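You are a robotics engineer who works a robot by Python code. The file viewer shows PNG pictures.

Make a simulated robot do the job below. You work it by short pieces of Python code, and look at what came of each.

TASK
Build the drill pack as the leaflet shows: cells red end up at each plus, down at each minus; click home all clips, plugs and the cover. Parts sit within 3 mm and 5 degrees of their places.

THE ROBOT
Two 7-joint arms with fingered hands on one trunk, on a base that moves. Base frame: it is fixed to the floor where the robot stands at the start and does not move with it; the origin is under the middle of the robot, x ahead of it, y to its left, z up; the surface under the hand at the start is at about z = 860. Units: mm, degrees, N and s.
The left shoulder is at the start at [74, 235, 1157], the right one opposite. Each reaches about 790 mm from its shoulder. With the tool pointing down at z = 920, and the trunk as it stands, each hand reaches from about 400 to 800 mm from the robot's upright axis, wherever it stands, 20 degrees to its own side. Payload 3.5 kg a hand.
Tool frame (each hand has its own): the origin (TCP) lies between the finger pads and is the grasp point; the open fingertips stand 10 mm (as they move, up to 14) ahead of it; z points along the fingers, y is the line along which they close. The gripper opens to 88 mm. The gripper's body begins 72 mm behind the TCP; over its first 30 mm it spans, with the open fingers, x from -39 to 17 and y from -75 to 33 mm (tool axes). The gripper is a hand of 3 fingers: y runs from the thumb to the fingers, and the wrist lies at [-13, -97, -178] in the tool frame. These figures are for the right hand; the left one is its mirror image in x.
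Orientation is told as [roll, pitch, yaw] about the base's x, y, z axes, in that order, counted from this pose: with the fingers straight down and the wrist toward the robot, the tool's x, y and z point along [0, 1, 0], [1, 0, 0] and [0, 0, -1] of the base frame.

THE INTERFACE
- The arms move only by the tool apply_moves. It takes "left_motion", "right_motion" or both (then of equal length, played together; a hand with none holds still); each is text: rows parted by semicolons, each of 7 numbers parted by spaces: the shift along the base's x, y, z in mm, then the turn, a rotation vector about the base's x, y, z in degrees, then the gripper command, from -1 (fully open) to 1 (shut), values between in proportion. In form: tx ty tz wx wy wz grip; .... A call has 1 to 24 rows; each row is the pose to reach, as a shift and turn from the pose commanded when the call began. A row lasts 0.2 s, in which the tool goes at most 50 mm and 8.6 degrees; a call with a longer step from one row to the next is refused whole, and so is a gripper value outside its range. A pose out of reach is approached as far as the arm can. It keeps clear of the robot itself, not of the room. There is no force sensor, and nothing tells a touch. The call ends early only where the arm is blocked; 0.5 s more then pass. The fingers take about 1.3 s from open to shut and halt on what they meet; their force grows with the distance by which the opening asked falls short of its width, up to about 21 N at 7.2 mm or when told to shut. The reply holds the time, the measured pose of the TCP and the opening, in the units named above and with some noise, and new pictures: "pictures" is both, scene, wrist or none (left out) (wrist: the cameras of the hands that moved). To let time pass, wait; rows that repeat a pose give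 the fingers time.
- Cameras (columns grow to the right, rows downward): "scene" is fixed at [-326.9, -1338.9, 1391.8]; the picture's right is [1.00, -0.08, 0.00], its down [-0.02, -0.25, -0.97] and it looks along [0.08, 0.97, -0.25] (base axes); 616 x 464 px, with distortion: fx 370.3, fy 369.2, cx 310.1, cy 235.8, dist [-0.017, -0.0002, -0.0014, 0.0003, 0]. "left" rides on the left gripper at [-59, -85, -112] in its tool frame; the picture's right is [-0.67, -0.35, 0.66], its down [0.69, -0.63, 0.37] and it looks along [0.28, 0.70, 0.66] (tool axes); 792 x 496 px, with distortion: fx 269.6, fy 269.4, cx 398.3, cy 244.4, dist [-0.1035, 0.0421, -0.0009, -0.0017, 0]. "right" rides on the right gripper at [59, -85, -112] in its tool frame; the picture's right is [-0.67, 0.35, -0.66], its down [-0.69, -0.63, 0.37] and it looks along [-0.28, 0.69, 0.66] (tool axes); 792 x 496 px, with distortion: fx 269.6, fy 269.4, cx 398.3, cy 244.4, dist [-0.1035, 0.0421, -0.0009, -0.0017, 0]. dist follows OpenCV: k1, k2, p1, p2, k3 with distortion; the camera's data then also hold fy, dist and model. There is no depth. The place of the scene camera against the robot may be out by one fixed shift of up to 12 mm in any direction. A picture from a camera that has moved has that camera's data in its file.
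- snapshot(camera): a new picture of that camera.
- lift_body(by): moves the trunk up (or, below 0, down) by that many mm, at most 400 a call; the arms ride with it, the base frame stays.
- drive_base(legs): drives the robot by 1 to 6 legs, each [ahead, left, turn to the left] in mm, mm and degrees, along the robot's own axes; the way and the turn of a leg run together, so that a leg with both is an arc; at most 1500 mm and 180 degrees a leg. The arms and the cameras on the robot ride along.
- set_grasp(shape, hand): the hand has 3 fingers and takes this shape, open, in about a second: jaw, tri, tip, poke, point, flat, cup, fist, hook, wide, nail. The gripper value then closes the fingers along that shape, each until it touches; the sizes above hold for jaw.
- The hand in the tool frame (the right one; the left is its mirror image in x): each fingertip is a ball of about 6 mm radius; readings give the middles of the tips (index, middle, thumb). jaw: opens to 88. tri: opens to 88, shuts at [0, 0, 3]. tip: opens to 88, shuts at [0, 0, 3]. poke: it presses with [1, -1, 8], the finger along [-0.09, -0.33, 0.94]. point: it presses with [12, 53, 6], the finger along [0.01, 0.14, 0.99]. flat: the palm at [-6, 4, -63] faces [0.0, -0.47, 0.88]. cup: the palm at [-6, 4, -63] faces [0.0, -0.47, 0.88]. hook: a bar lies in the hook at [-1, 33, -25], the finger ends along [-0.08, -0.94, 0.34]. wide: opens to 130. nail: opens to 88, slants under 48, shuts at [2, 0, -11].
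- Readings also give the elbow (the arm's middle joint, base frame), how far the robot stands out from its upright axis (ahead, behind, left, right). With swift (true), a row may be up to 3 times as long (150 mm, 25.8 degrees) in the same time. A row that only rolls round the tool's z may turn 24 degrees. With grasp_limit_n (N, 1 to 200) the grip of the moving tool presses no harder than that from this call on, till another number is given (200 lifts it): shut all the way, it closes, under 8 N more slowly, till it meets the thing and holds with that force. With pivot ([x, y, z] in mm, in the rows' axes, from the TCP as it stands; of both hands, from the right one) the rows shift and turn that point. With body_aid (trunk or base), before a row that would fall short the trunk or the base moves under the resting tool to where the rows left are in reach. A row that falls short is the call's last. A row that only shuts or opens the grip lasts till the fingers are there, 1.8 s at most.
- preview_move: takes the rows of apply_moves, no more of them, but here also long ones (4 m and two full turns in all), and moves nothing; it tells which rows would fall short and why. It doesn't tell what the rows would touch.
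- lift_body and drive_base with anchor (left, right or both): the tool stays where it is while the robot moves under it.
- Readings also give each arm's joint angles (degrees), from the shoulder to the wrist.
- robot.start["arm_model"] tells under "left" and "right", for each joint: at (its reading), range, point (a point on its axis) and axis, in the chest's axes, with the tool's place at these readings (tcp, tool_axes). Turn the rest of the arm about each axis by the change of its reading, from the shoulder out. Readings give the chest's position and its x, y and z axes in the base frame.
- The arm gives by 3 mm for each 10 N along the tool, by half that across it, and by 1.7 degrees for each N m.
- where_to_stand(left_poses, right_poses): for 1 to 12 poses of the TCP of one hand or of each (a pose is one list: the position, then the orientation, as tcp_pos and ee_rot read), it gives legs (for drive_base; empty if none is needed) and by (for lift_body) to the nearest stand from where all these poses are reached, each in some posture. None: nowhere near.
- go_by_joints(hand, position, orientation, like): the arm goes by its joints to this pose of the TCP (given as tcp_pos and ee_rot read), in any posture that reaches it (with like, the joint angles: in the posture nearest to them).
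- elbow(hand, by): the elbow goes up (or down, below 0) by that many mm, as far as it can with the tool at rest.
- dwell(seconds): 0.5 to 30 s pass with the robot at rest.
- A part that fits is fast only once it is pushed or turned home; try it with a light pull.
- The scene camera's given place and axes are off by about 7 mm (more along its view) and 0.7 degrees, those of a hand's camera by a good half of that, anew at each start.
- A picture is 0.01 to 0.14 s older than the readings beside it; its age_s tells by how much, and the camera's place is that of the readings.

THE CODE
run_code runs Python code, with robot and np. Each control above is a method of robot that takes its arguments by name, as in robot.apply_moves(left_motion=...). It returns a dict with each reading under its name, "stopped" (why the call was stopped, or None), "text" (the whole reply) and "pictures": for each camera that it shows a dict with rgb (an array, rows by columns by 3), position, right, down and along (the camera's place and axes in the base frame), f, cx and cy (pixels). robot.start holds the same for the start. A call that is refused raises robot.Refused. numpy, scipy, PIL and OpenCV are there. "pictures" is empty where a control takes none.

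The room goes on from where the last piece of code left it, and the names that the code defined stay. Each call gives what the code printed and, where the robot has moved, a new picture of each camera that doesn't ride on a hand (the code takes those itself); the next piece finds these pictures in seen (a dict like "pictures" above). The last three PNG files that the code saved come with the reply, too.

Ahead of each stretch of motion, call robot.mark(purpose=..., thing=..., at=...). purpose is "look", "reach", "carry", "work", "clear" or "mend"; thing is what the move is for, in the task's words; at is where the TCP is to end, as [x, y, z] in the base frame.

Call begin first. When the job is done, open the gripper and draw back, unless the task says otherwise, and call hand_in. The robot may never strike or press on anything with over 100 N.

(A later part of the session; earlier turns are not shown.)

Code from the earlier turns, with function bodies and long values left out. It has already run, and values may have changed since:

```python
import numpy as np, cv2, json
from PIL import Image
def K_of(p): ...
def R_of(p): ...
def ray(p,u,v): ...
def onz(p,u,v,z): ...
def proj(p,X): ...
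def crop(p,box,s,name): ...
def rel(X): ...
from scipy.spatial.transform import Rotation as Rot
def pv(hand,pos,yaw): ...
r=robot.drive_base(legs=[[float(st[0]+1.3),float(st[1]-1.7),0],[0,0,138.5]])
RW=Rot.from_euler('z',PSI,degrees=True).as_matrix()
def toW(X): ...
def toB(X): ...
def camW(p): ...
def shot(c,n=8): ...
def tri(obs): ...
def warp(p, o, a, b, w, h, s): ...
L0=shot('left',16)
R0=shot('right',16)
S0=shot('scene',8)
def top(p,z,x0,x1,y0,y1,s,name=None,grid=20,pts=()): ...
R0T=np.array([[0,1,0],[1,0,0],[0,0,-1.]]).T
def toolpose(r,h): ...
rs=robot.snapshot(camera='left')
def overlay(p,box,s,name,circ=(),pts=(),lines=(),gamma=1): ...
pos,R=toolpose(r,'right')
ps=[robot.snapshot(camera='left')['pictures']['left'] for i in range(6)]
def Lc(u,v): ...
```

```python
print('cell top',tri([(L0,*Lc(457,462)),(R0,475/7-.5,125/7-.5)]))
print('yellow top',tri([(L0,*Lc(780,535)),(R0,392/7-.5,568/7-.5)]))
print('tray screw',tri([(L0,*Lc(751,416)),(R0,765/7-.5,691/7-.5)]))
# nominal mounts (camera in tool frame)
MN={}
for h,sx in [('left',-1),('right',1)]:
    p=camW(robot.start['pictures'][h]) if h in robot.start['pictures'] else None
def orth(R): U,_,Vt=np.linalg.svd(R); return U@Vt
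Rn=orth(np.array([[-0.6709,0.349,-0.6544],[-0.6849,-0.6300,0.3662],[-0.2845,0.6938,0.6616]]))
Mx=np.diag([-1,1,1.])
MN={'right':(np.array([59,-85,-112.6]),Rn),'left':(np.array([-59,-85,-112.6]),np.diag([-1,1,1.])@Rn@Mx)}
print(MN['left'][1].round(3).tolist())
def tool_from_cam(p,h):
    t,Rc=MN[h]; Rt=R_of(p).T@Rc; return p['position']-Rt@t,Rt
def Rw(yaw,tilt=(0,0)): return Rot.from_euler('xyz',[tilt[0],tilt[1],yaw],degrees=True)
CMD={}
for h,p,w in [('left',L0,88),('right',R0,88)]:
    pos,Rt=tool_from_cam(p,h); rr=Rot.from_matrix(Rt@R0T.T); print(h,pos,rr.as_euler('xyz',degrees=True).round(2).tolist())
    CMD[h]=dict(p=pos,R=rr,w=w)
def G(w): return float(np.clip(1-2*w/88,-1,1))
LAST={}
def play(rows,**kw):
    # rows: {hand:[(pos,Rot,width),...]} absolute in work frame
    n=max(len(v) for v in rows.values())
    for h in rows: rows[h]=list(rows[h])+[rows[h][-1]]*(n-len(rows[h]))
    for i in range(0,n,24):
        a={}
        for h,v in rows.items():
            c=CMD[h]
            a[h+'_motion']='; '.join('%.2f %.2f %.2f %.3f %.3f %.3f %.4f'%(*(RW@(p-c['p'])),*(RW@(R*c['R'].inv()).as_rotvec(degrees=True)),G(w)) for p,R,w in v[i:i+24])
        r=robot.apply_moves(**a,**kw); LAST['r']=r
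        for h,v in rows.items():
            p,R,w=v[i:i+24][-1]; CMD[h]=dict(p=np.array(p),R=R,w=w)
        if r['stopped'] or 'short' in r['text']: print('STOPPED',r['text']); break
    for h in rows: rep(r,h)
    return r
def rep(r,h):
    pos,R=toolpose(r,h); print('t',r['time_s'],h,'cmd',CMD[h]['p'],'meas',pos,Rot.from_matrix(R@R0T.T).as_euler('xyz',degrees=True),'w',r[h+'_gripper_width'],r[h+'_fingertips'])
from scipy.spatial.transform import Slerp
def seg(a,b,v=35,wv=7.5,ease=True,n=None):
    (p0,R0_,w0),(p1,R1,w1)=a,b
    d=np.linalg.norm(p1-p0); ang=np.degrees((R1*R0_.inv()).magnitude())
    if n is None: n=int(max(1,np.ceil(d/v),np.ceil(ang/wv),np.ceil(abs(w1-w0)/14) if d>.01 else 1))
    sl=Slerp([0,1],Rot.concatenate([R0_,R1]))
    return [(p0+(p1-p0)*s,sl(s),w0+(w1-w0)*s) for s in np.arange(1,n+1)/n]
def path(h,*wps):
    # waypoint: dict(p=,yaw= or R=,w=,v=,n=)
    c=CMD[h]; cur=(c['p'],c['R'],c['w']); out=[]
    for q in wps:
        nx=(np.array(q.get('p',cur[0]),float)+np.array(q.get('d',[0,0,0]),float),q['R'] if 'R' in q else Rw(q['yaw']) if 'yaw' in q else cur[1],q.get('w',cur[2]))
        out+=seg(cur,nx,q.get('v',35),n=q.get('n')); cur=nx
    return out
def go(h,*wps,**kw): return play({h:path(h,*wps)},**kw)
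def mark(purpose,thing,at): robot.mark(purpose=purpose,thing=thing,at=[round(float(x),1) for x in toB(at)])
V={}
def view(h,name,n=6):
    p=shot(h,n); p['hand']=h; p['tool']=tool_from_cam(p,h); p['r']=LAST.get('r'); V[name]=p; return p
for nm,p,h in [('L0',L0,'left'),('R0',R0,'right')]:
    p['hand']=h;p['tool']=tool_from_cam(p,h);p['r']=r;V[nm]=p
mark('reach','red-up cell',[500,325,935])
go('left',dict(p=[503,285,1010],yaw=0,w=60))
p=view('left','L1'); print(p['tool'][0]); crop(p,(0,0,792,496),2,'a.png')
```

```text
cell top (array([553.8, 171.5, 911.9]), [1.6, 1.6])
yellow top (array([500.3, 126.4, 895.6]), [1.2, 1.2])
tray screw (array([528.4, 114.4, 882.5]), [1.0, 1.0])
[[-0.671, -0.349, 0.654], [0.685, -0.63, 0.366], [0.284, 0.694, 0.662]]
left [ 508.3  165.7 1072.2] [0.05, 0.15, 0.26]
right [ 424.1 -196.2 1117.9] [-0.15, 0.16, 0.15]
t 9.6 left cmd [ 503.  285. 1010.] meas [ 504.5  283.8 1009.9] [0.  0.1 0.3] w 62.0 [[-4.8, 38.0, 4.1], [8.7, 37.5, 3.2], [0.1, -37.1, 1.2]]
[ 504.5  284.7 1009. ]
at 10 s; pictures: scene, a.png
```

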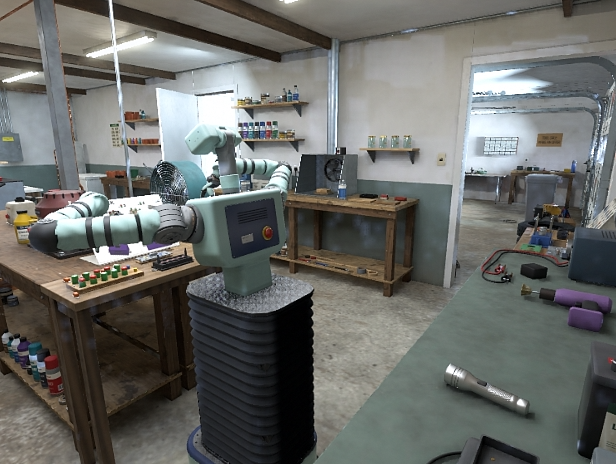

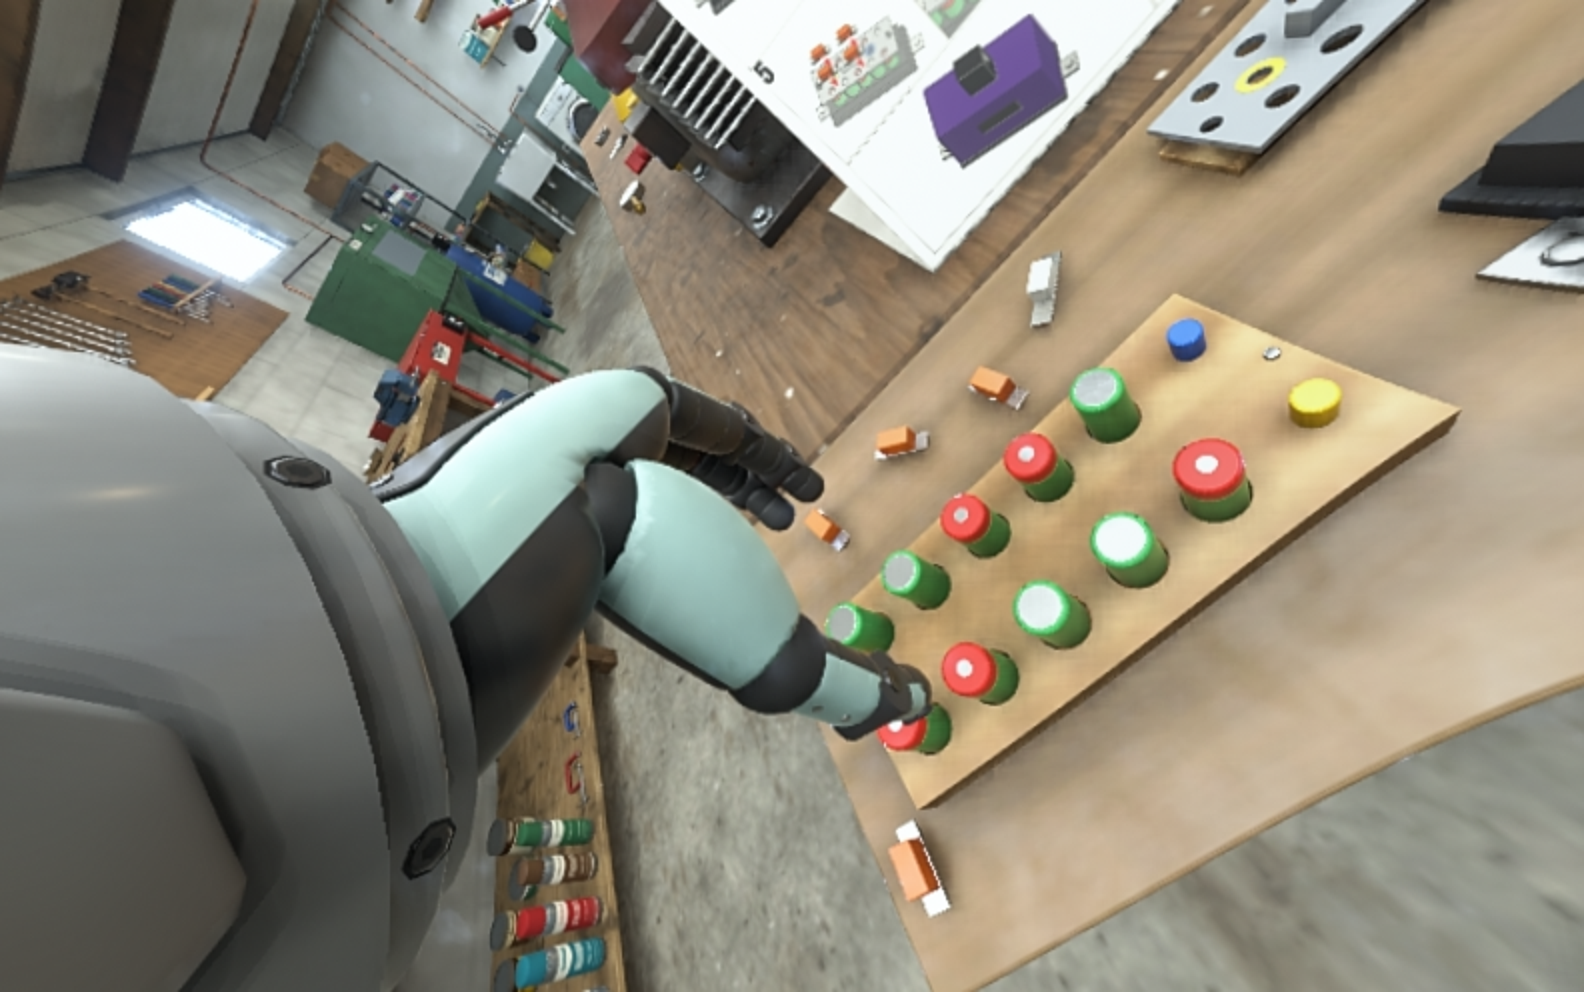

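```python
L1=V['L1']
print(tri([(L0,*Lc(214,932)),(L1,964/2-.25,668/2-.25)]),tri([(L0,*Lc(106,1008)),(L1,895/2-.25,726/2-.25)]),tri([(L0,*Lc(594,651)),(L1,1206/2-.25,464/2-.25)]))
go('left',dict(p=[497,322,936],w=40,v=28))
p=view('left','L2'); print(p['tool'][0]); crop(p,(0,0,792,496),2,'a.png')
```

```text
(array([498.4, 291.1, 907.3]), [0.8, 0.8]) (array([497.9, 332.5, 904.6]), [0.3, 0.3]) (array([501.1, 172.7, 905.8]), [0.9, 0.9])
t 11.3 left cmd [497. 322. 936.] meas [496.  322.  937.3] [0.1 0.1 0.3] w 40.2 [[-5.0, 26.2, 3.3], [8.8, 26.0, 2.7], [0.2, -26.3, 2.0]]
[496.  320.7 937. ]
at 11 s; pictures: scene, a.png
```

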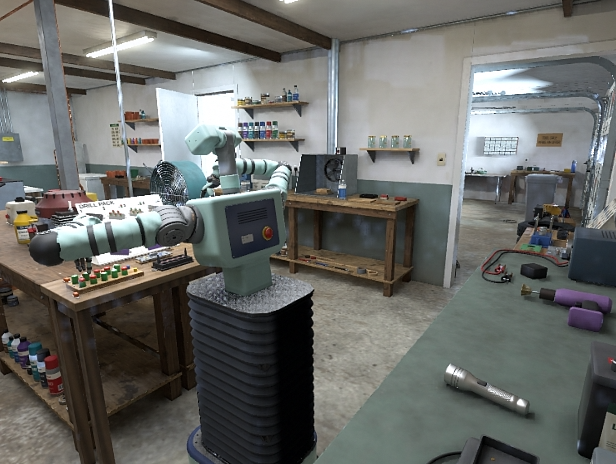

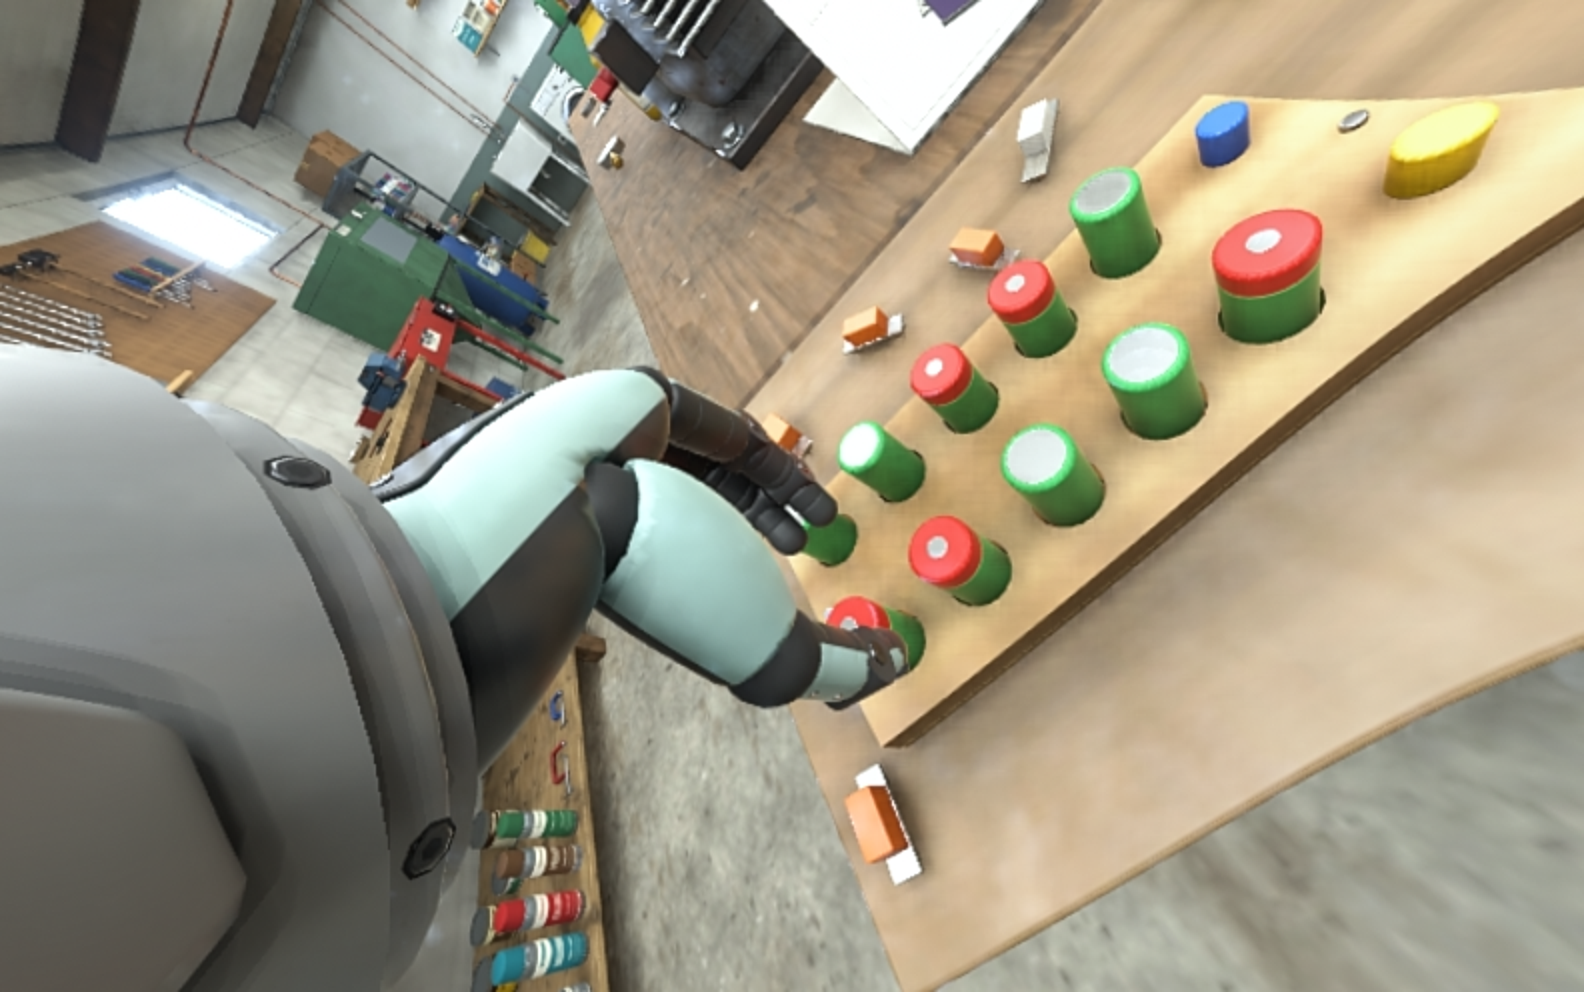

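```python
from scipy.optimize import least_squares
MC={'left':np.zeros(6),'right':np.zeros(6)}  # mount correction: shift in tool frame, rotvec (deg) in tool frame
def cam_of(v,mc=None,dv=None):
    h=v['hand']; mc=MC[h] if mc is None else mc; dv=v.get('dv',np.zeros(6)) if dv is None else dv
    pos,Rt=v['tool']; pos=pos+dv[:3]; Rt=Rot.from_rotvec(dv[3:],degrees=True).as_matrix()@Rt
    t,Rc=MN[h]; Rc=Rc@Rot.from_rotvec(mc[3:],degrees=True).as_matrix().T
    q=dict(v); q['position']=pos+Rt@(t+mc[:3]); q['right'],q['down'],q['along']=Rc@Rt.T; q['tcp']=pos; q['Rt']=Rt
    return q
def C(n): return cam_of(V[n])
def toolcam(h,mc=None):
    v=dict(V['L0' if h=='left' else 'R0']); v['tool']=(np.zeros(3),np.eye(3)); return cam_of(v,mc,np.zeros(6))
def fproj(p,X):
    c=(np.atleast_2d(X)-p['position'])@R_of(p).T
    x=c[:,0]/c[:,2];y=c[:,1]/c[:,2];k1,k2,p1,p2,k3=p['dist'];r2=x*x+y*y;f=1+k1*r2+k2*r2*r2
    return np.c_[p['f']*(x*f+2*p1*x*y+p2*(r2+2*x*x))+p['cx'],p['fy']*(y*f+p1*(r2+2*y*y)+2*p2*x*y)+p['cy']]
# hand features (right tool frame), pixels in left / right
c6=lambda u,v,x0:(x0+u/6-.5+.08,190+v/6-.5+.08)
HF={'idx':(c6(340,250,340),c6(610,290,310)),'mid':(c6(260,335,340),c6(688,372,310)),'d1':(c6(410,970,340),c6(593,1041,310)),'d2':(c6(504,1027,340),c6(496,1093,310)),'nail':(c6(828,1165,340),c6(160,1218,310))}
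crop(L0,(120,200,360,460),4,'a.png');crop(R0,(440,210,700,470),4,'b.png')
# first guess of left mount from tips
print(V['R0']['r']['right_fingertips'],V['L0']['r']['left_fingertips'])
overlay(V['L2'],(360,210,480,370),8,'c.png',gamma=.55)
```

```text
[[5.4, 48.8, 2.0], [-9.7, 50.0, 3.2], [-0.1, -50.1, 1.2]] [[-4.7, 49.2, 2.0], [9.3, 50.9, 3.1], [0.1, -49.8, 0.6]]
at 11 s; pictures: a.png, b.png, c.png
```

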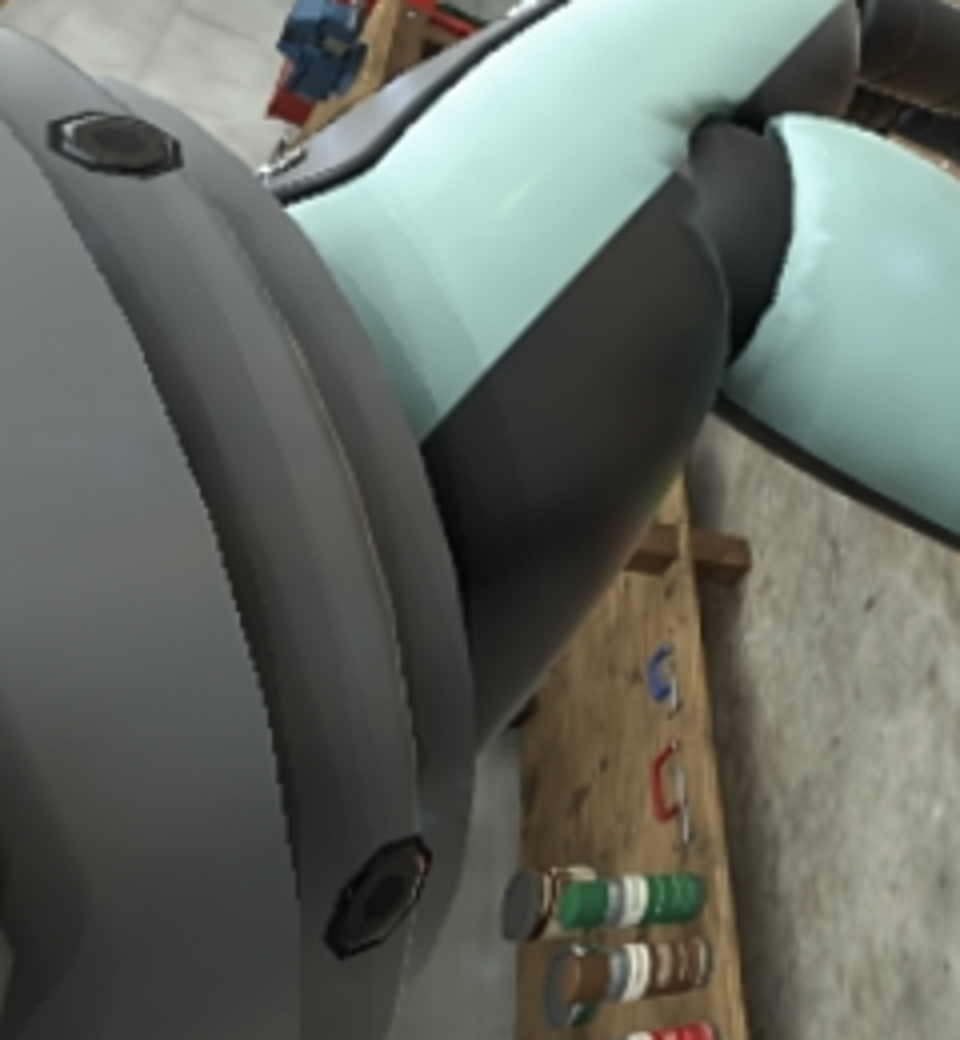

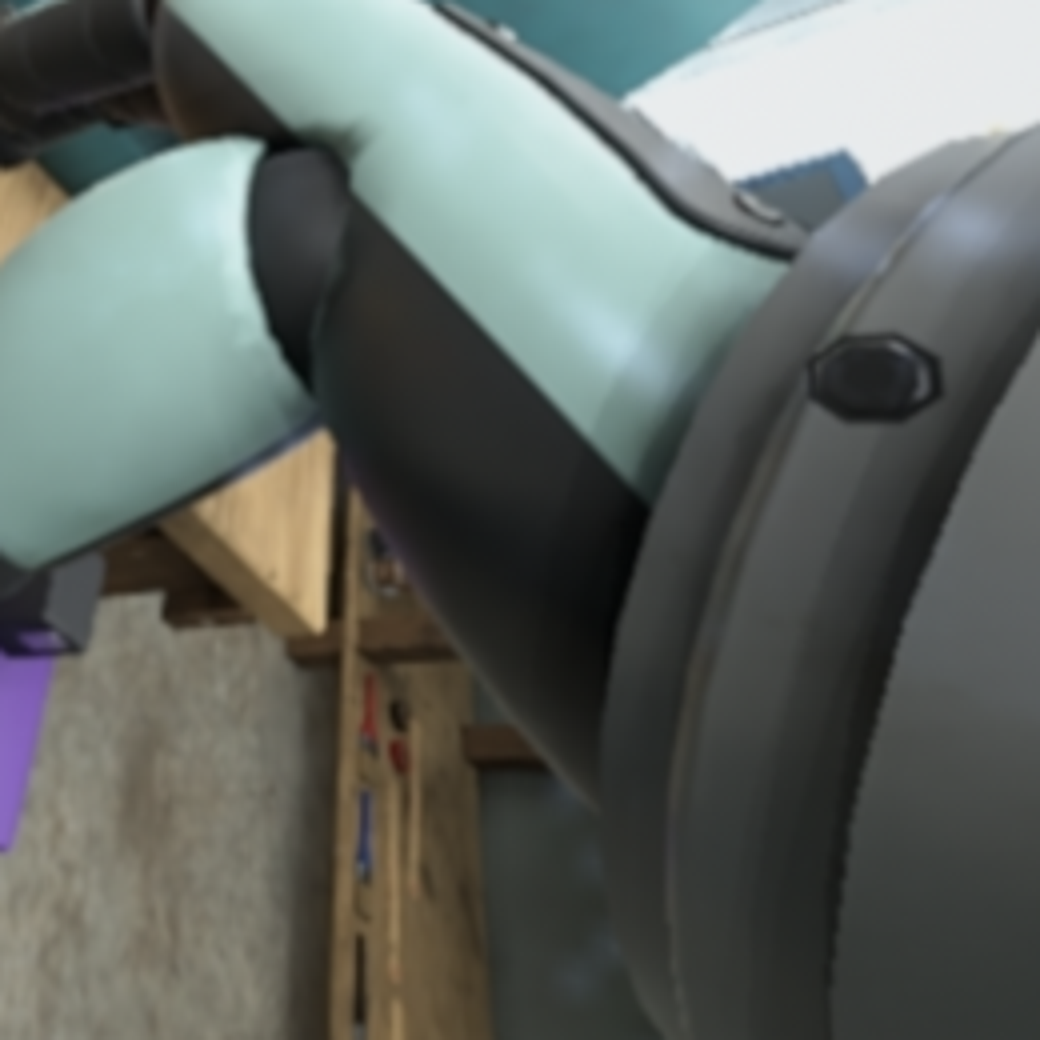

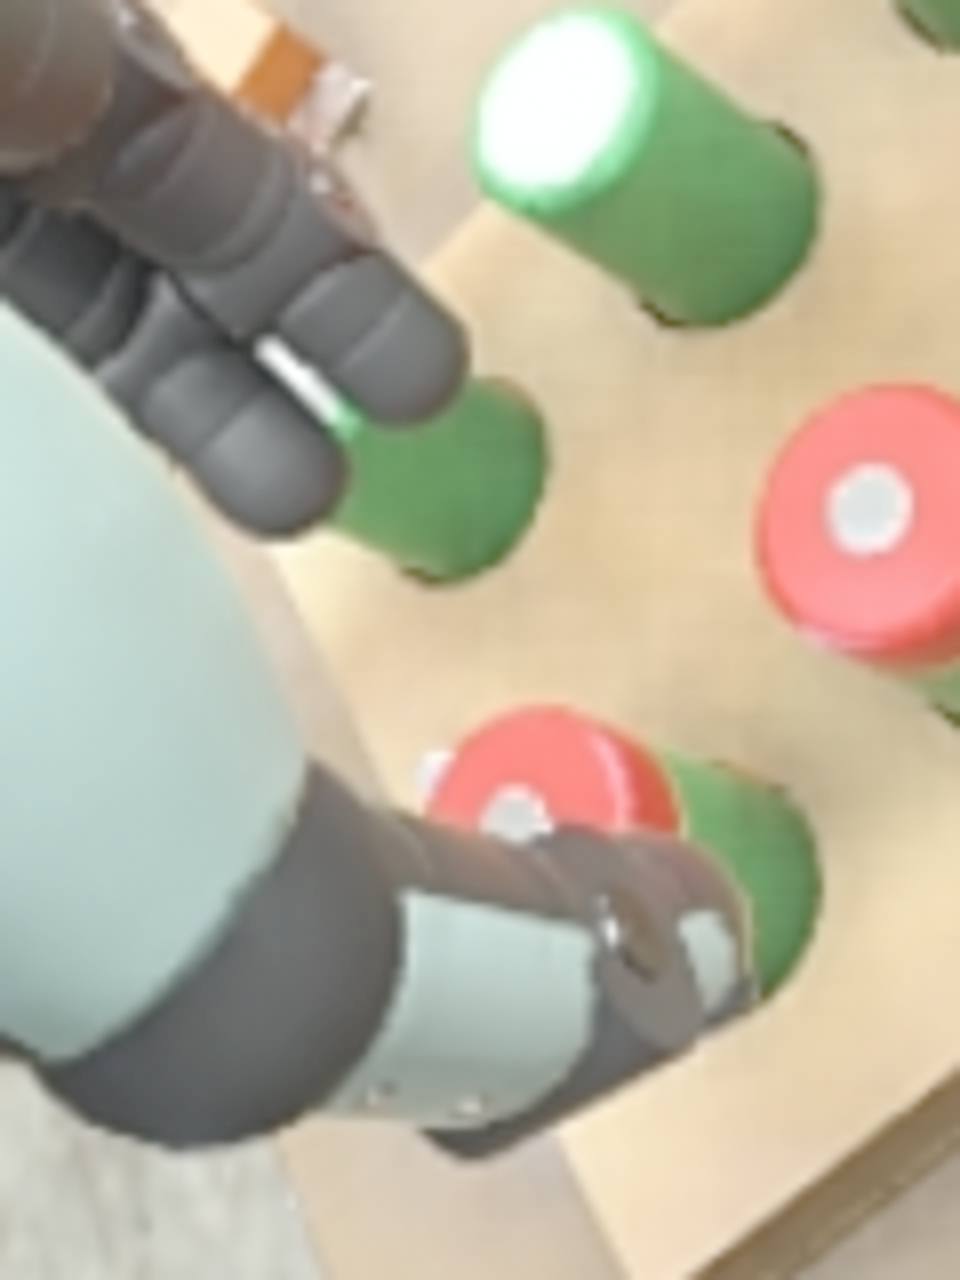

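```python
from scipy.sparse import lil_matrix
def patch(p,X,rad,s=3,n=None):
    return warp(p,[X[0]+rad,X[1]+rad,X[2]],[0,-1,0],[-1,0,0],2*rad+1/s+1e-6,2*rad+1/s+1e-6,s).astype(np.float32)
def handmask(h):
    m=np.zeros((496,792),np.uint8)
    poly=np.array([(0,165),(100,190),(180,232),(280,178),(335,178),(405,215),(428,262),(440,300),(470,335),(486,380),(465,398),(400,365),(300,320),(245,390),(225,496),(0,496)])
    if h=='right': poly=np.array([(792,205),(690,218),(620,200),(490,190),(400,228),(365,265),(355,305),(330,360),(330,400),(350,405),(450,365),(520,330),(585,410),(600,496),(792,496)])
    cv2.fillPoly(m,[poly],1); return m
HM={h:handmask(h) for h in ['left','right']}
def visible(p,X,rad):
    if (np.array(X)-p['position'])@p['along']<30: return False
    q=fproj(p,np.array(X)+rad*np.array([[1,0,0],[-1,0,0],[0,1,0],[0,-1,0],[0,0,0]]))
    if (q<2).any() or (q[:,0]>789).any() or (q[:,1]>493).any(): return False
    return not HM[p['hand']][q[:,1].astype(int),q[:,0].astype(int)].any()
def match(pr,Xr,p,X,rad,search=7,s=3,blur=1.5):
    T=cv2.GaussianBlur(patch(pr,Xr,rad,s),(0,0),blur);I=cv2.GaussianBlur(patch(p,X,rad+search,s),(0,0),blur)
    m=np.zeros(T.shape[:2],np.float32);cv2.circle(m,(T.shape[0]//2,T.shape[0]//2),int(rad*s),1,-1)
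    res=cv2.matchTemplate(I,T,cv2.TM_CCOEFF_NORMED,mask=m); res=np.nan_to_num(res,nan=-1,posinf=-1,neginf=-1)
    i,j=np.unravel_index(res.argmax(),res.shape)
    if i in(0,res.shape[0]-1) or j in(0,res.shape[1]-1): return None,0
    di=.5*(res[i-1,j]-res[i+1,j])/(res[i-1,j]-2*res[i,j]+res[i+1,j]);dj=.5*(res[i,j-1]-res[i,j+1])/(res[i,j-1]-2*res[i,j]+res[i,j+1])
    Y=np.array(X,float)+np.array([-(i+di)/s+search,-(j+dj)/s+search,0]); return fproj(p,Y)[0],res[i,j]
def blob(p,X,rad,fn,it=3,s=4):
    X=np.array(X,float)
    for k in range(it):
        T=patch(p,X,rad,s); w=fn(T); n=T.shape[0]; yy,xx=np.mgrid[:n,:n]; c=(n-1)/2
        m=(yy-c)**2+(xx-c)**2<=(rad*s)**2; lo,hi=np.percentile(w[m],[10,97]); w=np.clip((w-lo)/(hi-lo+1e-6)*3-1,0,1)*m
        X=X+np.array([-((w*yy).sum()/w.sum()-c)/s,-((w*xx).sum()/w.sum()-c)/s,0])
    return fproj(p,X)[0]
fW=lambda T:T.min(2); fD=lambda T:-T.mean(2)
OBS={};PT={}
def seed(name,z,rad,fn,obs):
    OBS[name]={}
    for vn,(u,v) in obs.items():
        p=C(vn); X=onz(p,u,v,z); OBS[name][vn]=blob(p,X,rad,fn) if fn else np.array([u,v],float)
    PT[name]=X
h2=lambda u,v:(u/2-.25,v/2-.25)
seed('f1',906,6,fW,dict(L0=Lc(594,651),L1=h2(1206,464),L2=h2(1263,240)))
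seed('f4',906,6,fW,dict(L0=Lc(214,932),L1=h2(964,668),L2=h2(937,547)))
seed('f5',906,6,fW,dict(L0=Lc(106,1008)));OBS['f5']['L2']=np.array([360+517/8-.5,210+822/8-.5])
seed('b2',906,6,fW,dict(L0=Lc(340,557),L1=h2(1026,454),L2=h2(1015,284)))
seed('b3',906,6,fW,dict(L1=h2(961,516),L2=h2(934,368)))
seed('b1',906,10,fW,dict(L0=Lc(457,462),L1=h2(1097,387),L2=h2(1105,193),R0=(475/7-.5,125/7-.5)))
seed('f2',906,10,fW,dict(L1=h2(1121,537),L2=h2(1145,356)))
seed('f3',906,10,fW,dict(L1=h2(1040,604),L2=h2(1037,457)))
seed('b4',906,10,fW,dict(L1=h2(899,572),L2=h2(859,448)))
seed('b5',906,10,fW,dict(L0=Lc(35,808),L1=h2(841,624)))
seed('tscr',878,0,None,dict(L0=Lc(751,416),L1=h2(1271,353),L2=h2(1354,120),R0=(765/7-.5,691/7-.5)))
seed('hscr',865,0,None,dict(L0=(570+282/5-.5,70+1013/5-.5),R0=h2(283,324)))
pl={'pA':(22.5,649),'p1f':(5,630),'p2f':(-21,630),'p3f':(-47.5,631),'p4f':(-74,631),'p5f':(-100,632),'p1b':(6,670),'p2b':(-20,671),'p4b':(-73,672),'p5b':(-99,673),'pB':(-117,652.5),'pY':(-4,650),'pBl':(-78.5,652)}
for n,(y,x) in pl.items():
    u=fproj(L0,[x,y,870])[0]; X=onz(C('L0'),*u,878); PT[n]=X; OBS[n]={}
    for vn in ['L0','L1','R0']:
        if vn=='R0' and n=='p2b': continue
        p=C(vn)
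        if not visible(p,X,7): continue
        q,sc=(u,1) if vn=='L0' else match(C('L0'),X,p,X,8,8)
        if sc>.7: OBS[n][vn]=blob(p,onz(p,*q,878),7.5 if n not in('pY','pBl') else 5.5,fD)
for k in range(4):
    u=[(570+a/5-.5,70+b/5-.5) for a,b in[(503,833),(599,705),(828,608),(968,460)]][k]; X=onz(C('L0'),*u,881)
    q,sc=match(C('L0'),X,C('R0'),X,7,8); 
    if sc>.6: PT['plus%d'%k]=X; OBS['plus%d'%k]={'L0':np.array(u),'R0':q}
def texture(names,z,xr,yr,step,rad,thr,tag,search=8):
    c={n:C(n) for n in names};cnt=0
    for x in np.arange(*xr,step):
        for y in np.arange(*yr,step):
            X=np.array([x,y,z]); vs=[n for n in names if visible(c[n],X,rad+4)]
            if len(vs)<2: continue
            ref=min(vs,key=lambda n:np.linalg.norm(c[n]['position']-X)); T=cv2.GaussianBlur(patch(c[ref],X,rad,1.5).mean(2),(0,0),1.5)
            gx=cv2.Sobel(T,cv2.CV_32F,1,0)/8;gy=cv2.Sobel(T,cv2.CV_32F,0,1)/8;ev=np.linalg.eigvalsh(np.array([[np.mean(gx*gx),np.mean(gx*gy)],[np.mean(gx*gy),np.mean(gy*gy)]]))
            if ev[0]<.25 or ev[0]/ev[1]<.15 or T.max()>215 or T.min()<30: continue
            o={ref:fproj(c[ref],X)[0]}
            for n in vs:
                if n==ref: continue
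                q,sc=match(c[ref],X,c[n],X,rad,search,1.5)
                if sc>thr: o[n]=q
            if len(o)>1: k='%s_%d_%d'%(tag,x,y);PT[k]=X;OBS[k]=o;cnt+=1
    return cnt
print(texture(['L0','L1','L2','R0'],860,(715,1000),(-150,400),22,13,.8,'t'))
# far points by LK among left views
def farpts(ref,others,tag='far'):
    g0=cv2.cvtColor(V[ref]['rgb'],cv2.COLOR_RGB2GRAY);m=np.zeros_like(g0);cv2.fillPoly(m,[np.array([(5,5),(255,5),(255,150),(180,175),(5,150)])],255)
    p0=cv2.goodFeaturesToTrack(g0,25,.03,14,mask=m);c0=C(ref)
    for i,a in enumerate(p0[:,0]):
        k='%s%d'%(tag,i);PT[k]=c0['position']+3500*ray(c0,*a);OBS[k]={ref:a.astype(float)}
    for n in others:
        g=cv2.cvtColor(V[n]['rgb'],cv2.COLOR_RGB2GRAY);p1,st,er=cv2.calcOpticalFlowPyrLK(g0,g,p0,None,winSize=(13,13),maxLevel=2);pb,_,_=cv2.calcOpticalFlowPyrLK(g,g0,p1,None,winSize=(13,13),maxLevel=2)
        for i in range(len(p0)):
            if st[i] and np.linalg.norm(pb[i]-p0[i])<.3: OBS['%s%d'%(tag,i)][n]=p1[i,0].astype(float)
farpts('L1',['L0','L2'])
c4=lambda u,v,x0,y0:(x0+u/4-.5,y0+v/4-.5)
HF['crease']=(c4(680,171,120,200),c4(353,195,440,210));HF['thcorner']=(c4(772,120,120,200),c4(265,145,440,210))
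HP0={'idx':[5,49,2],'mid':[-9.3,50.3,3.1]}
for k,dep in [('d1',118),('d2',120),('nail',130),('crease',80),('thcorner',80)]:
    tc=toolcam('right'); HP0[k]=list(tc['position']+dep*ray(tc,*HF[k][1]))
TIPS=[('left',(360+402/8-.5,210+357/8-.5),[-5,26.1,3]),('left',(360+277/8-.5,210+470/8-.5),[9,26.1,3])]
EXTRA=[]
def BA(verbose=True):
    pn=[k for k in OBS if len(OBS[k])>1]; vn=sorted({n for k in pn for n in OBS[k]}); hk=list(HF)
    x0=np.r_[MC['left'],MC['right'],np.concatenate([V[n].get('dv',np.zeros(6)) for n in vn]),np.concatenate([PT[k] for k in pn]),np.concatenate([HP0[k] for k in hk])]
    iv=12;ip=iv+6*len(vn);ih=ip+3*len(pn)
    ob={n:([i for i,k in enumerate(pn) if n in OBS[k]],np.array([OBS[k][n] for k in pn if n in OBS[k]])) for n in vn}
    def f(x,full=False):
        mc={'left':x[:6],'right':x[6:12]};X=x[ip:ih].reshape(-1,3);Hh=x[ih:].reshape(-1,3);out=[];per={}
        for j,n in enumerate(vn):
            dv=x[iv+6*j:iv+6*j+6];p=cam_of(V[n],mc[V[n]['hand']],dv);e=(fproj(p,X[ob[n][0]])-ob[n][1]);per[n]=e
            e=e/.35; nn=np.linalg.norm(e,axis=1,keepdims=True); e=e*np.sqrt(np.log1p((nn/2)**2)*4)/(nn+1e-9)
            out+=[e.ravel(),dv/np.array([.5,.5,.5,.1,.1,.1])]
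        tl,tr=toolcam('left',mc['left']),toolcam('right',mc['right'])
        eh=np.c_[fproj(tl,Hh*[-1,1,1])-np.array([HF[k][0] for k in hk]),fproj(tr,Hh)-np.array([HF[k][1] for k in hk])]
        out+=[eh.ravel()/.7,((Hh-np.array([HP0[k] for k in hk]))/np.array([1 if k in('idx','mid') else 15 for k in hk])[:,None]).ravel()]
        et=np.array([fproj(tl if h=='left' else tr,np.array(t,float))[0]-u for h,u,t in TIPS]); out.append(et.ravel()/1.5)
        out+=[mc[h]/np.array([4,4,4,.4,.4,.4]) for h in mc]
        far=[i for i,k in enumerate(pn) if k.startswith('far')]
        out.append((np.linalg.norm(X[far],axis=1)-4000)/3000)
        for fn in EXTRA: out.append(np.atleast_1d(fn(dict(zip(pn,X)),tl,tr)))
        if full: return per,eh,et
        return np.concatenate(out)
    s=least_squares(f,x0,x_scale='jac',max_nfev=40); x=s.x
    MC['left']=x[:6].copy();MC['right']=x[6:12].copy()
    for j,n in enumerate(vn): V[n]['dv']=x[iv+6*j:iv+6*j+6].copy()
    for i,k in enumerate(pn): PT[k]=x[ip+3*i:ip+3*i+3].copy()
    per,eh,et=f(x,True); sd=np.sqrt(np.diag(np.linalg.pinv(s.jac.T@s.jac)))
    print('MC',{h:MC[h].round(2).tolist() for h in MC},'sd',sd[:12].round(2).tolist())
    if verbose:
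        for n in vn: print(n,len(per[n]),'med err %.2f'%np.median(np.linalg.norm(per[n],axis=1)),V[n]['dv'].round(2).tolist())
        print(eh,et)
BA()
for k in PT:
    if not k.startswith(('far','t_')): print(k,PT[k],list(OBS[k]))
print(np.array([PT[k] for k in PT if k.startswith('t_')]))
```

```text
45
MC {'left': [6.66, -0.71, -2.91, -0.16, -0.03, 0.14], 'right': [1.68, -0.76, -1.18, 0.09, 0.2, -0.11]} sd [0.71, 1.52, 1.55, 0.23, 0.14, 0.13, 1.03, 1.53, 1.47, 0.23, 0.17, 0.14]
L0 67 med err 0.13 [0.64, 0.05, 0.14, -0.03, 0.01, 0.03]
L1 75 med err 0.09 [-0.69, -0.02, 0.06, -0.06, -0.01, -0.06]
L2 62 med err 0.08 [0.21, -0.09, -0.13, 0.08, -0.0, 0.02]
R0 39 med err 0.12 [-0.16, 0.06, -0.07, 0.01, -0.0, 0.02]
[[-0.   0.   0.1  0.1]
 [-0.  -0.1  0.1  0.1]
 [ 0.   0.3  0.  -0.3]
 [-0.   0.1 -0.  -0.1]
 [-0.1 -0.2 -0.   0.2]
 [ 0.1  0.   0.1 -0. ]
 [-0.  -0.  -0.   0.1]] [[-0.5 -0.2]
 [ 0.3  0.4]]
f1 [501.3 178.7 908.5] ['L0', 'L1', 'L2']
f4 [499.3 298.2 908.5] ['L0', 'L1', 'L2']
f5 [497.7 336.2 910.8] ['L0', 'L2']
b2 [556.7 219.4 908.2] ['L0', 'L1', 'L2']
b3 [556.  259.3 908.4] ['L1', 'L2']
b1 [557.1 179.6 908.4] ['L0', 'L1', 'L2', 'R0']
f2 [500.8 218.5 908.2] ['L1', 'L2']
f3 [500.1 258.4 908.4] ['L1', 'L2']
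b4 [554.6 298.7 909.4] ['L1', 'L2']
b5 [552.9 337.2 911.1] ['L0', 'L1']
tscr [530.1 121.1 879.6] ['L0', 'L1', 'L2', 'R0']
hscr [501.3  52.5 866.5] ['L0', 'R0']
pA [646.4  30.4 878.8] ['L0', 'L1', 'R0']
p1f [626.7  13.1 878.8] ['L0', 'L1', 'R0']
p2f [627.1 -12.7 879. ] ['L0', 'L1', 'R0']
p3f [627.7 -38.6 879.2] ['L0', 'R0']
p4f [627.8 -64.5 879.4] ['L0', 'R0']
p5f [628.3 -90.3 879.5] ['L0', 'R0']
p1b [666.4  13.9 879.1] ['L0', 'L1', 'R0']
p2b [666.9 -12.  879. ] ['L0', 'L1']
p4b [667.9 -63.8 879. ] ['L0', 'R0']
p5b [668.1 -89.5 879.7] ['L0', 'R0']
pB [ 648.5 -107.   879.6] ['L0', 'R0']
pY [646.3   3.9 879.9] ['L0', 'L1', 'R0']
pBl [648.  -69.3 878.9] ['L0', 'R0']
plus0 [498.6  10.3 887. ] ['L0', 'R0']
plus1 [506.2 -15.1 887.5] ['L0', 'R0']
plus2 [499.3 -41.4 887.4] ['L0', 'R0']
plus3 [506.8 -66.7 887.8] ['L0', 'R0']
[[ 719.3  139.9  860.5]
 [ 720.   162.1  860.2]
 [ 719.3  184.8  860.8]
 [ 719.7  207.   860.7]
 [ 719.8  229.2  860.7]
 [ 719.7  251.6  860.6]
 [ 720.5  273.9  860.2]
 [ 739.4 -146.   861.9]
 [ 738.9 -123.3  862.7]
 [ 739.   -79.2  862.2]
 [ 739.4  -57.3  862. ]
 [ 740.7  -35.4  861.3]
 [ 740.6  -13.2  861.4]
 [ 739.7    8.9  861.6]
 [ 739.5   29.   861.4]
 [ 739.2   51.3  861.4]
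 [ 740.8   73.2  861. ]
 [ 740.3   95.4  861. ]
 [ 740.2  118.   860.9]
 [ 739.2  140.7  861.7]
 [ 737.3  163.3  862.7]
 [ 785.1  184.8  861.7]
 [ 809.   184.5  860.9]
 [ 832.   206.7  860.6]
 [ 830.4  229.2  861.4]
 [ 853.6  206.8  861.1]
 [ 854.1  229.   860.9]
 [ 877.3  273.6  860.6]
 [ 877.2  340.9  860.9]
 [ 898.8  251.4  861.1]
 [ 898.4  340.6  861.3]
 [ 923.3  183.8  860.2]
 [ 921.3  229.   861.3]
 [ 918.8  340.5  862.2]
 [ 943.1  229.   861.4]
 [ 944.3  251.2  860.9]
 [ 941.8  340.5  862. ]
 [ 941.5  362.6  862.1]
 [ 957.9  163.2  863.8]
 [ 965.8  206.6  861.2]
 [ 970.7  228.8  859.7]
 [ 967.8  251.   860.5]
 [ 959.4  146.   871.1]
 [ 982.1  163.5  863.7]
 [ 987.5  362.7  861.7]]
at 11 s; pictures: none, as the robot has not moved
```

```python
for k in ['f5','b5']:
    print(k,[onz(C(n),*OBS[k][n],908.4) for n in OBS[k]])
top(C('L0'),908.4,470,590,150,370,6,'a.png',pts=[(*PT[k][:2],10.5) for k in ['f1','f2','f3','f4','b1','b2','b3','b4']]+[(498.6,338,10.5),(554.3,339,10.5)])
cell=np.array([498.4,338.0,908.4])
mark('reach','red-up cell',cell+[-.8,-2,-5])
go('left',dict(p=cell+[-.8,-1.5,12],w=34,v=16),dict(p=cell+[-.8,-1.5,-5.5],v=9))
p=view('left','L3'); c=cam_of(p); print(c['tcp'])
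overlay(c,(360,210,520,380),7,'b.png',circ=[(cell,10.5,[0,0,1]),(cell-[0,0,30],10.5,[0,0,1])],gamma=.7)
```

```text
f5 [array([498.4, 338.2, 908.4]), array([499.2, 337.4, 908.4])]
b5 [array([554.5, 339.6, 908.4]), array([554.5, 338.4, 908.4])]
t 12.5 left cmd [497.6 336.5 902.9] meas [497.1 336.7 904. ] [-0.   0.2  0.3] w 34.3 [[-5.2, 21.9, 3.0], [8.8, 22.5, 3.3], [0.1, -24.2, 2.0]]
[497.  336.3 904.2]
at 12 s; pictures: scene, a.png, b.png
```

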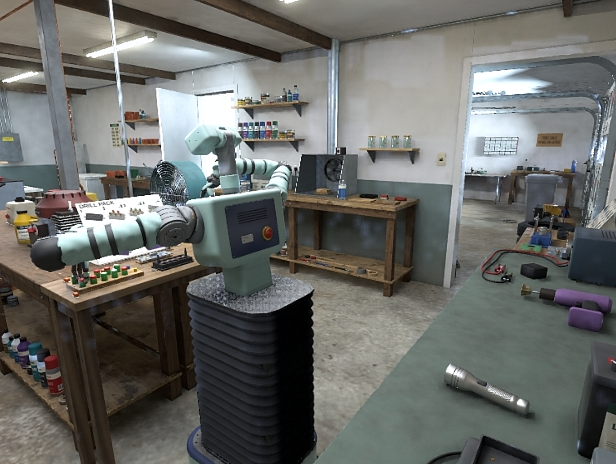

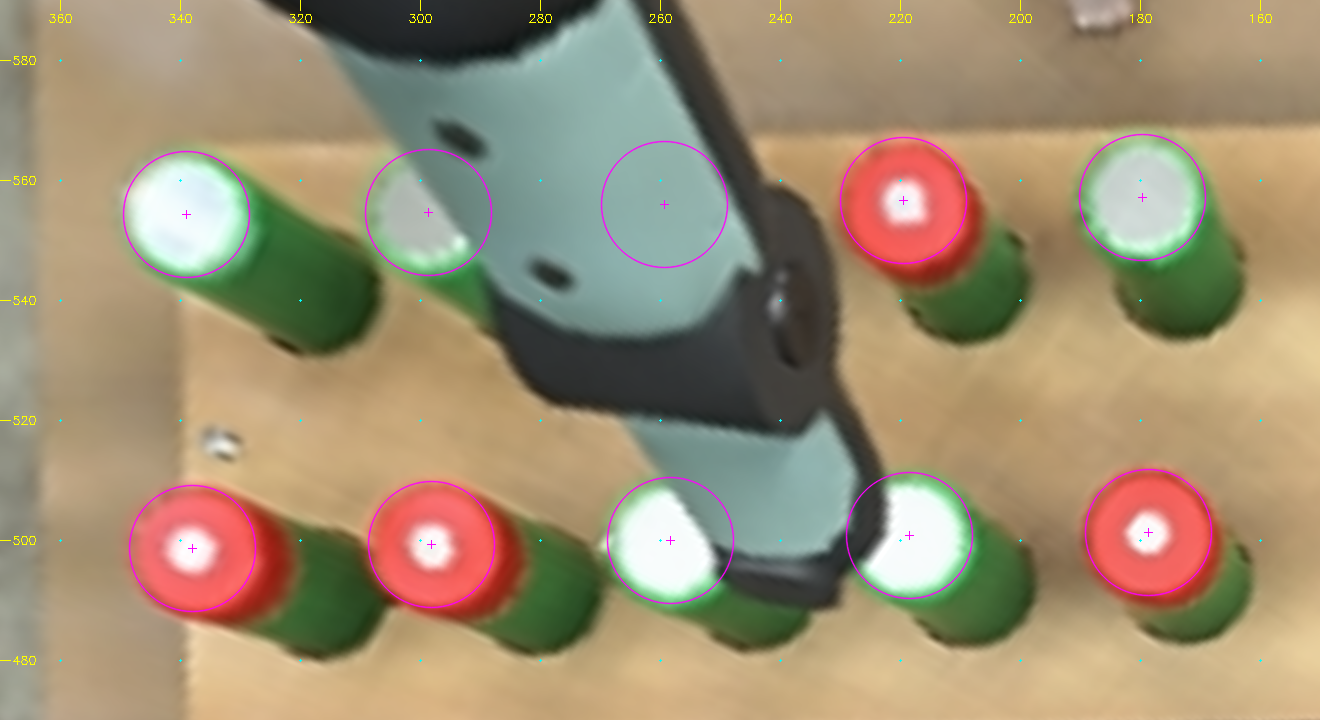

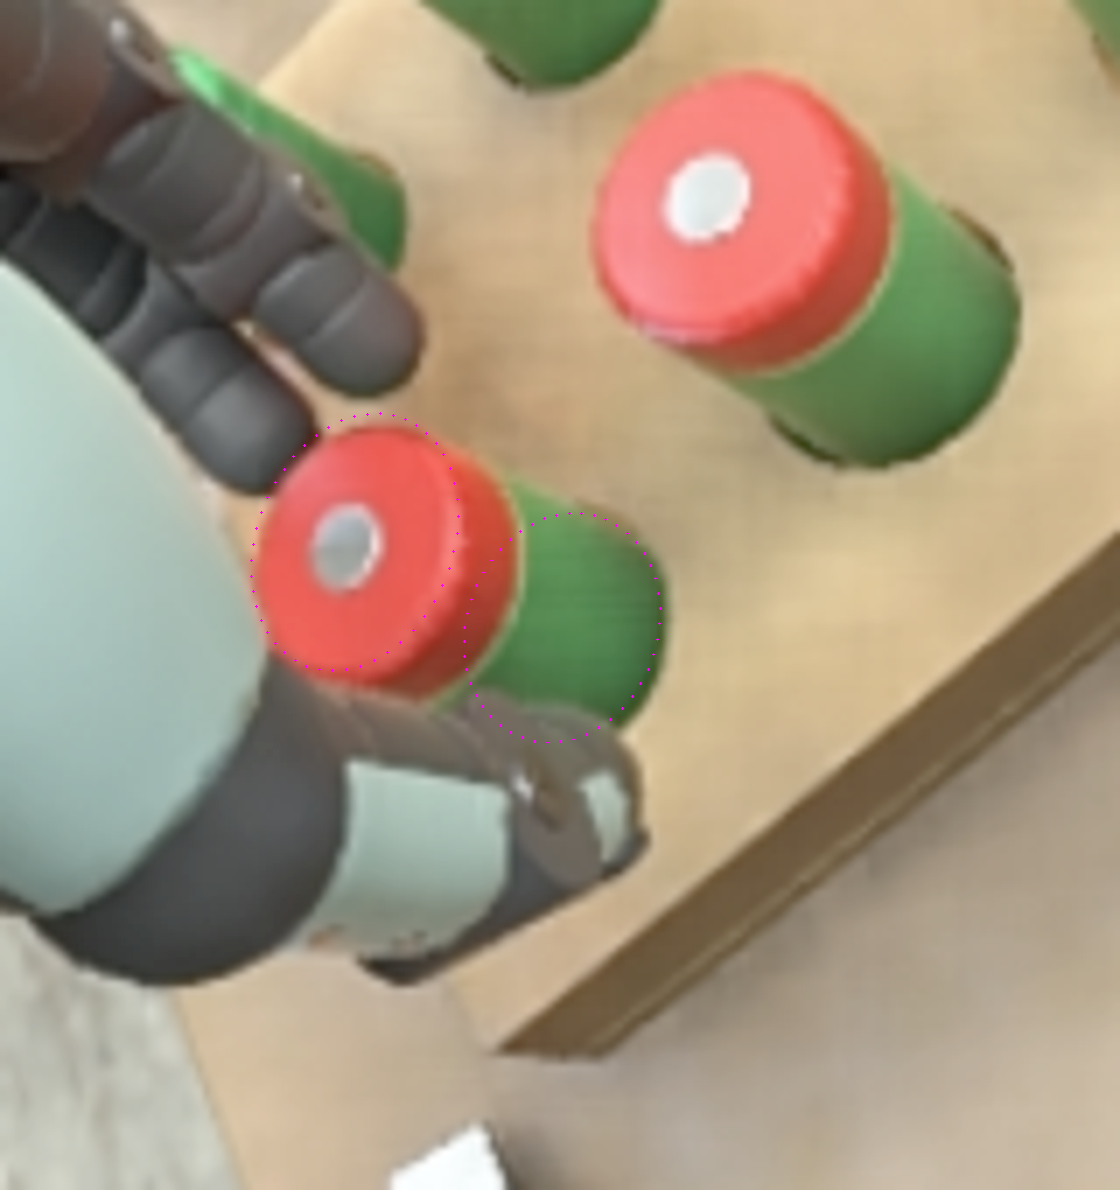

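```python
go('left',dict(d=[0.3,0,-1.5],w=26,n=1),dict(w=0,n=1),grasp_limit_n=14)
p=view('left','L4'); c=cam_of(p); print(c['tcp'])
overlay(c,(360,210,520,380),7,'b.png',circ=[(cell-[0,0,1],10.5,[0,0,1]),(cell-[0,0,30],10.5,[0,0,1])],gamma=.7)
```

```text
t 13.9 left cmd [497.9 336.5 901.4] meas [497.5 336.3 903.6] [0.1 0.1 0.3] w 16.1 [[-5.0, 12.0, 4.2], [8.2, 13.9, 3.1], [0.2, -17.1, 2.2]]
[497.4 335.7 903.3]
at 14 s; pictures: scene, b.png
```

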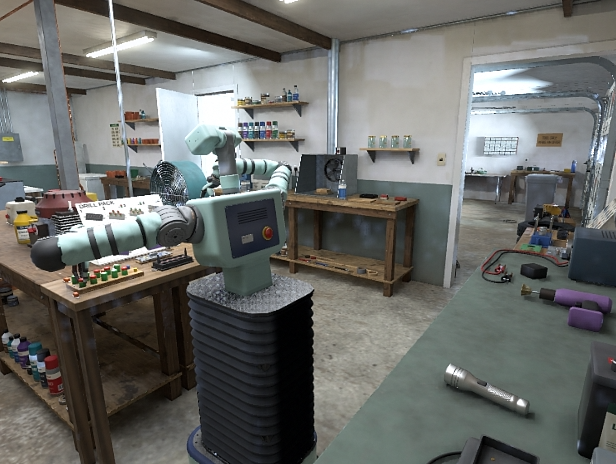

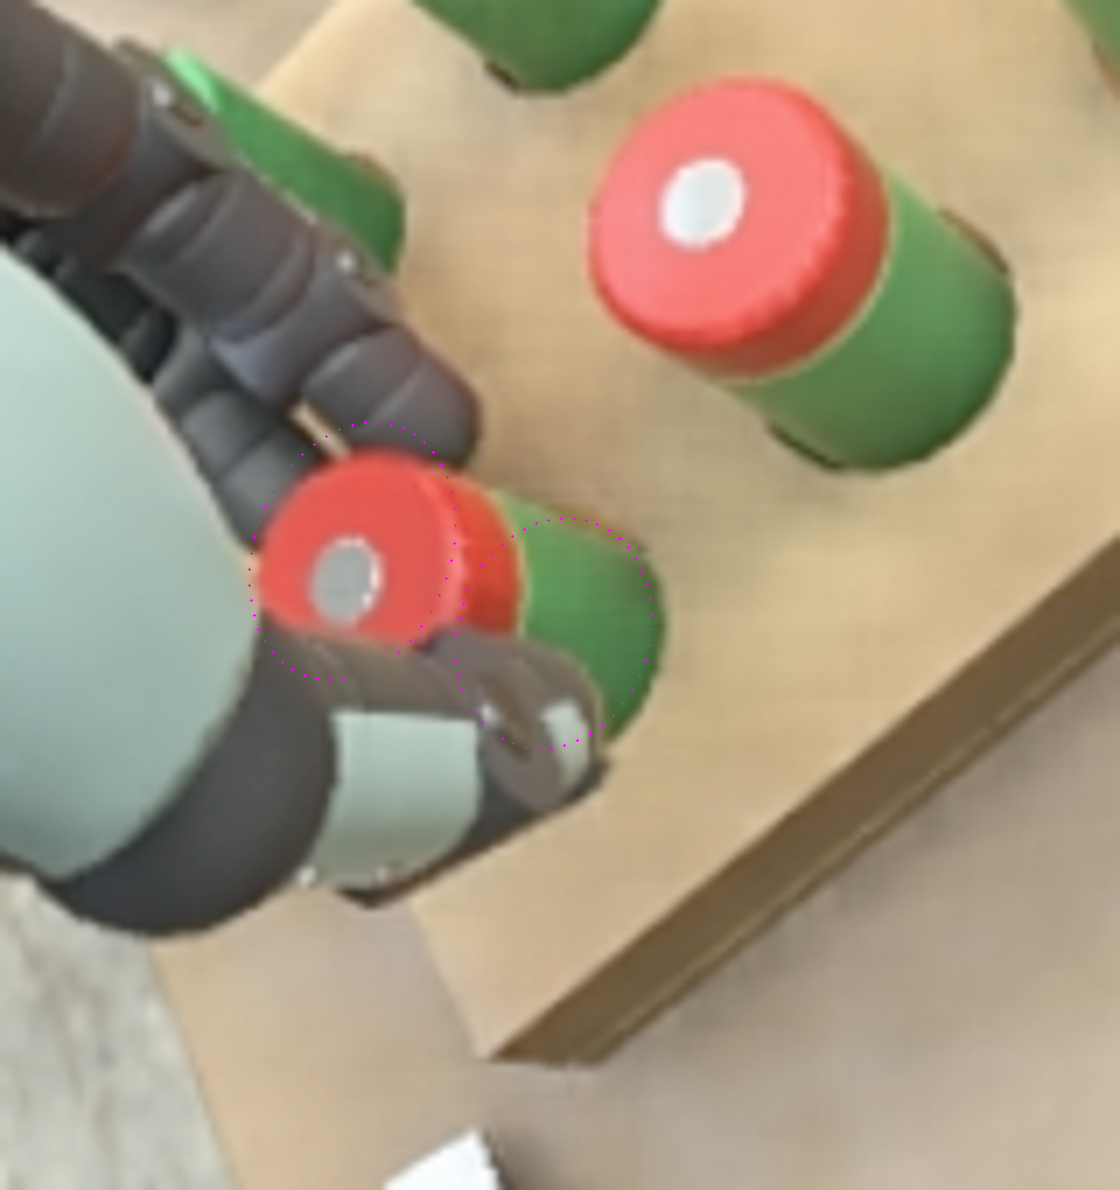

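```python
c5=lambda u,v:(570+u/5-.5,70+v/5-.5)
print('post top',tri([(C('L0'),*c5(396,808)),(C('R0'),*h2(325,298))]))
HO=np.array([503.0,-41.2]);HA=0.85;HZ=887.3
def hp(i,j,z=None):  # i: -1 front, +1 back ; j: column 1..5 from the left
    a=np.radians(HA);x,y=20*i,26*(3-j); return np.array([HO[0]+x*np.cos(a)-y*np.sin(a),HO[1]+x*np.sin(a)+y*np.cos(a),HZ if z is None else z])
pts=[(*hp(i,j)[:2],11.3) for i in(-1,1) for j in range(1,6)]
def gam(im,g=.55): return (255*(im/255.)**g).astype(np.uint8)
Image.fromarray(gam(top(C('L0'),HZ,455,550,-130,50,8,pts=pts))).save('a.png')
Image.fromarray(gam(top(C('R0'),HZ,455,550,-130,50,8,pts=pts))).save('b.png')
```

```text
post top (array([501.6,  27.6, 923.5]), [0.1, 0.1])
at 14 s; pictures: a.png, b.png
```

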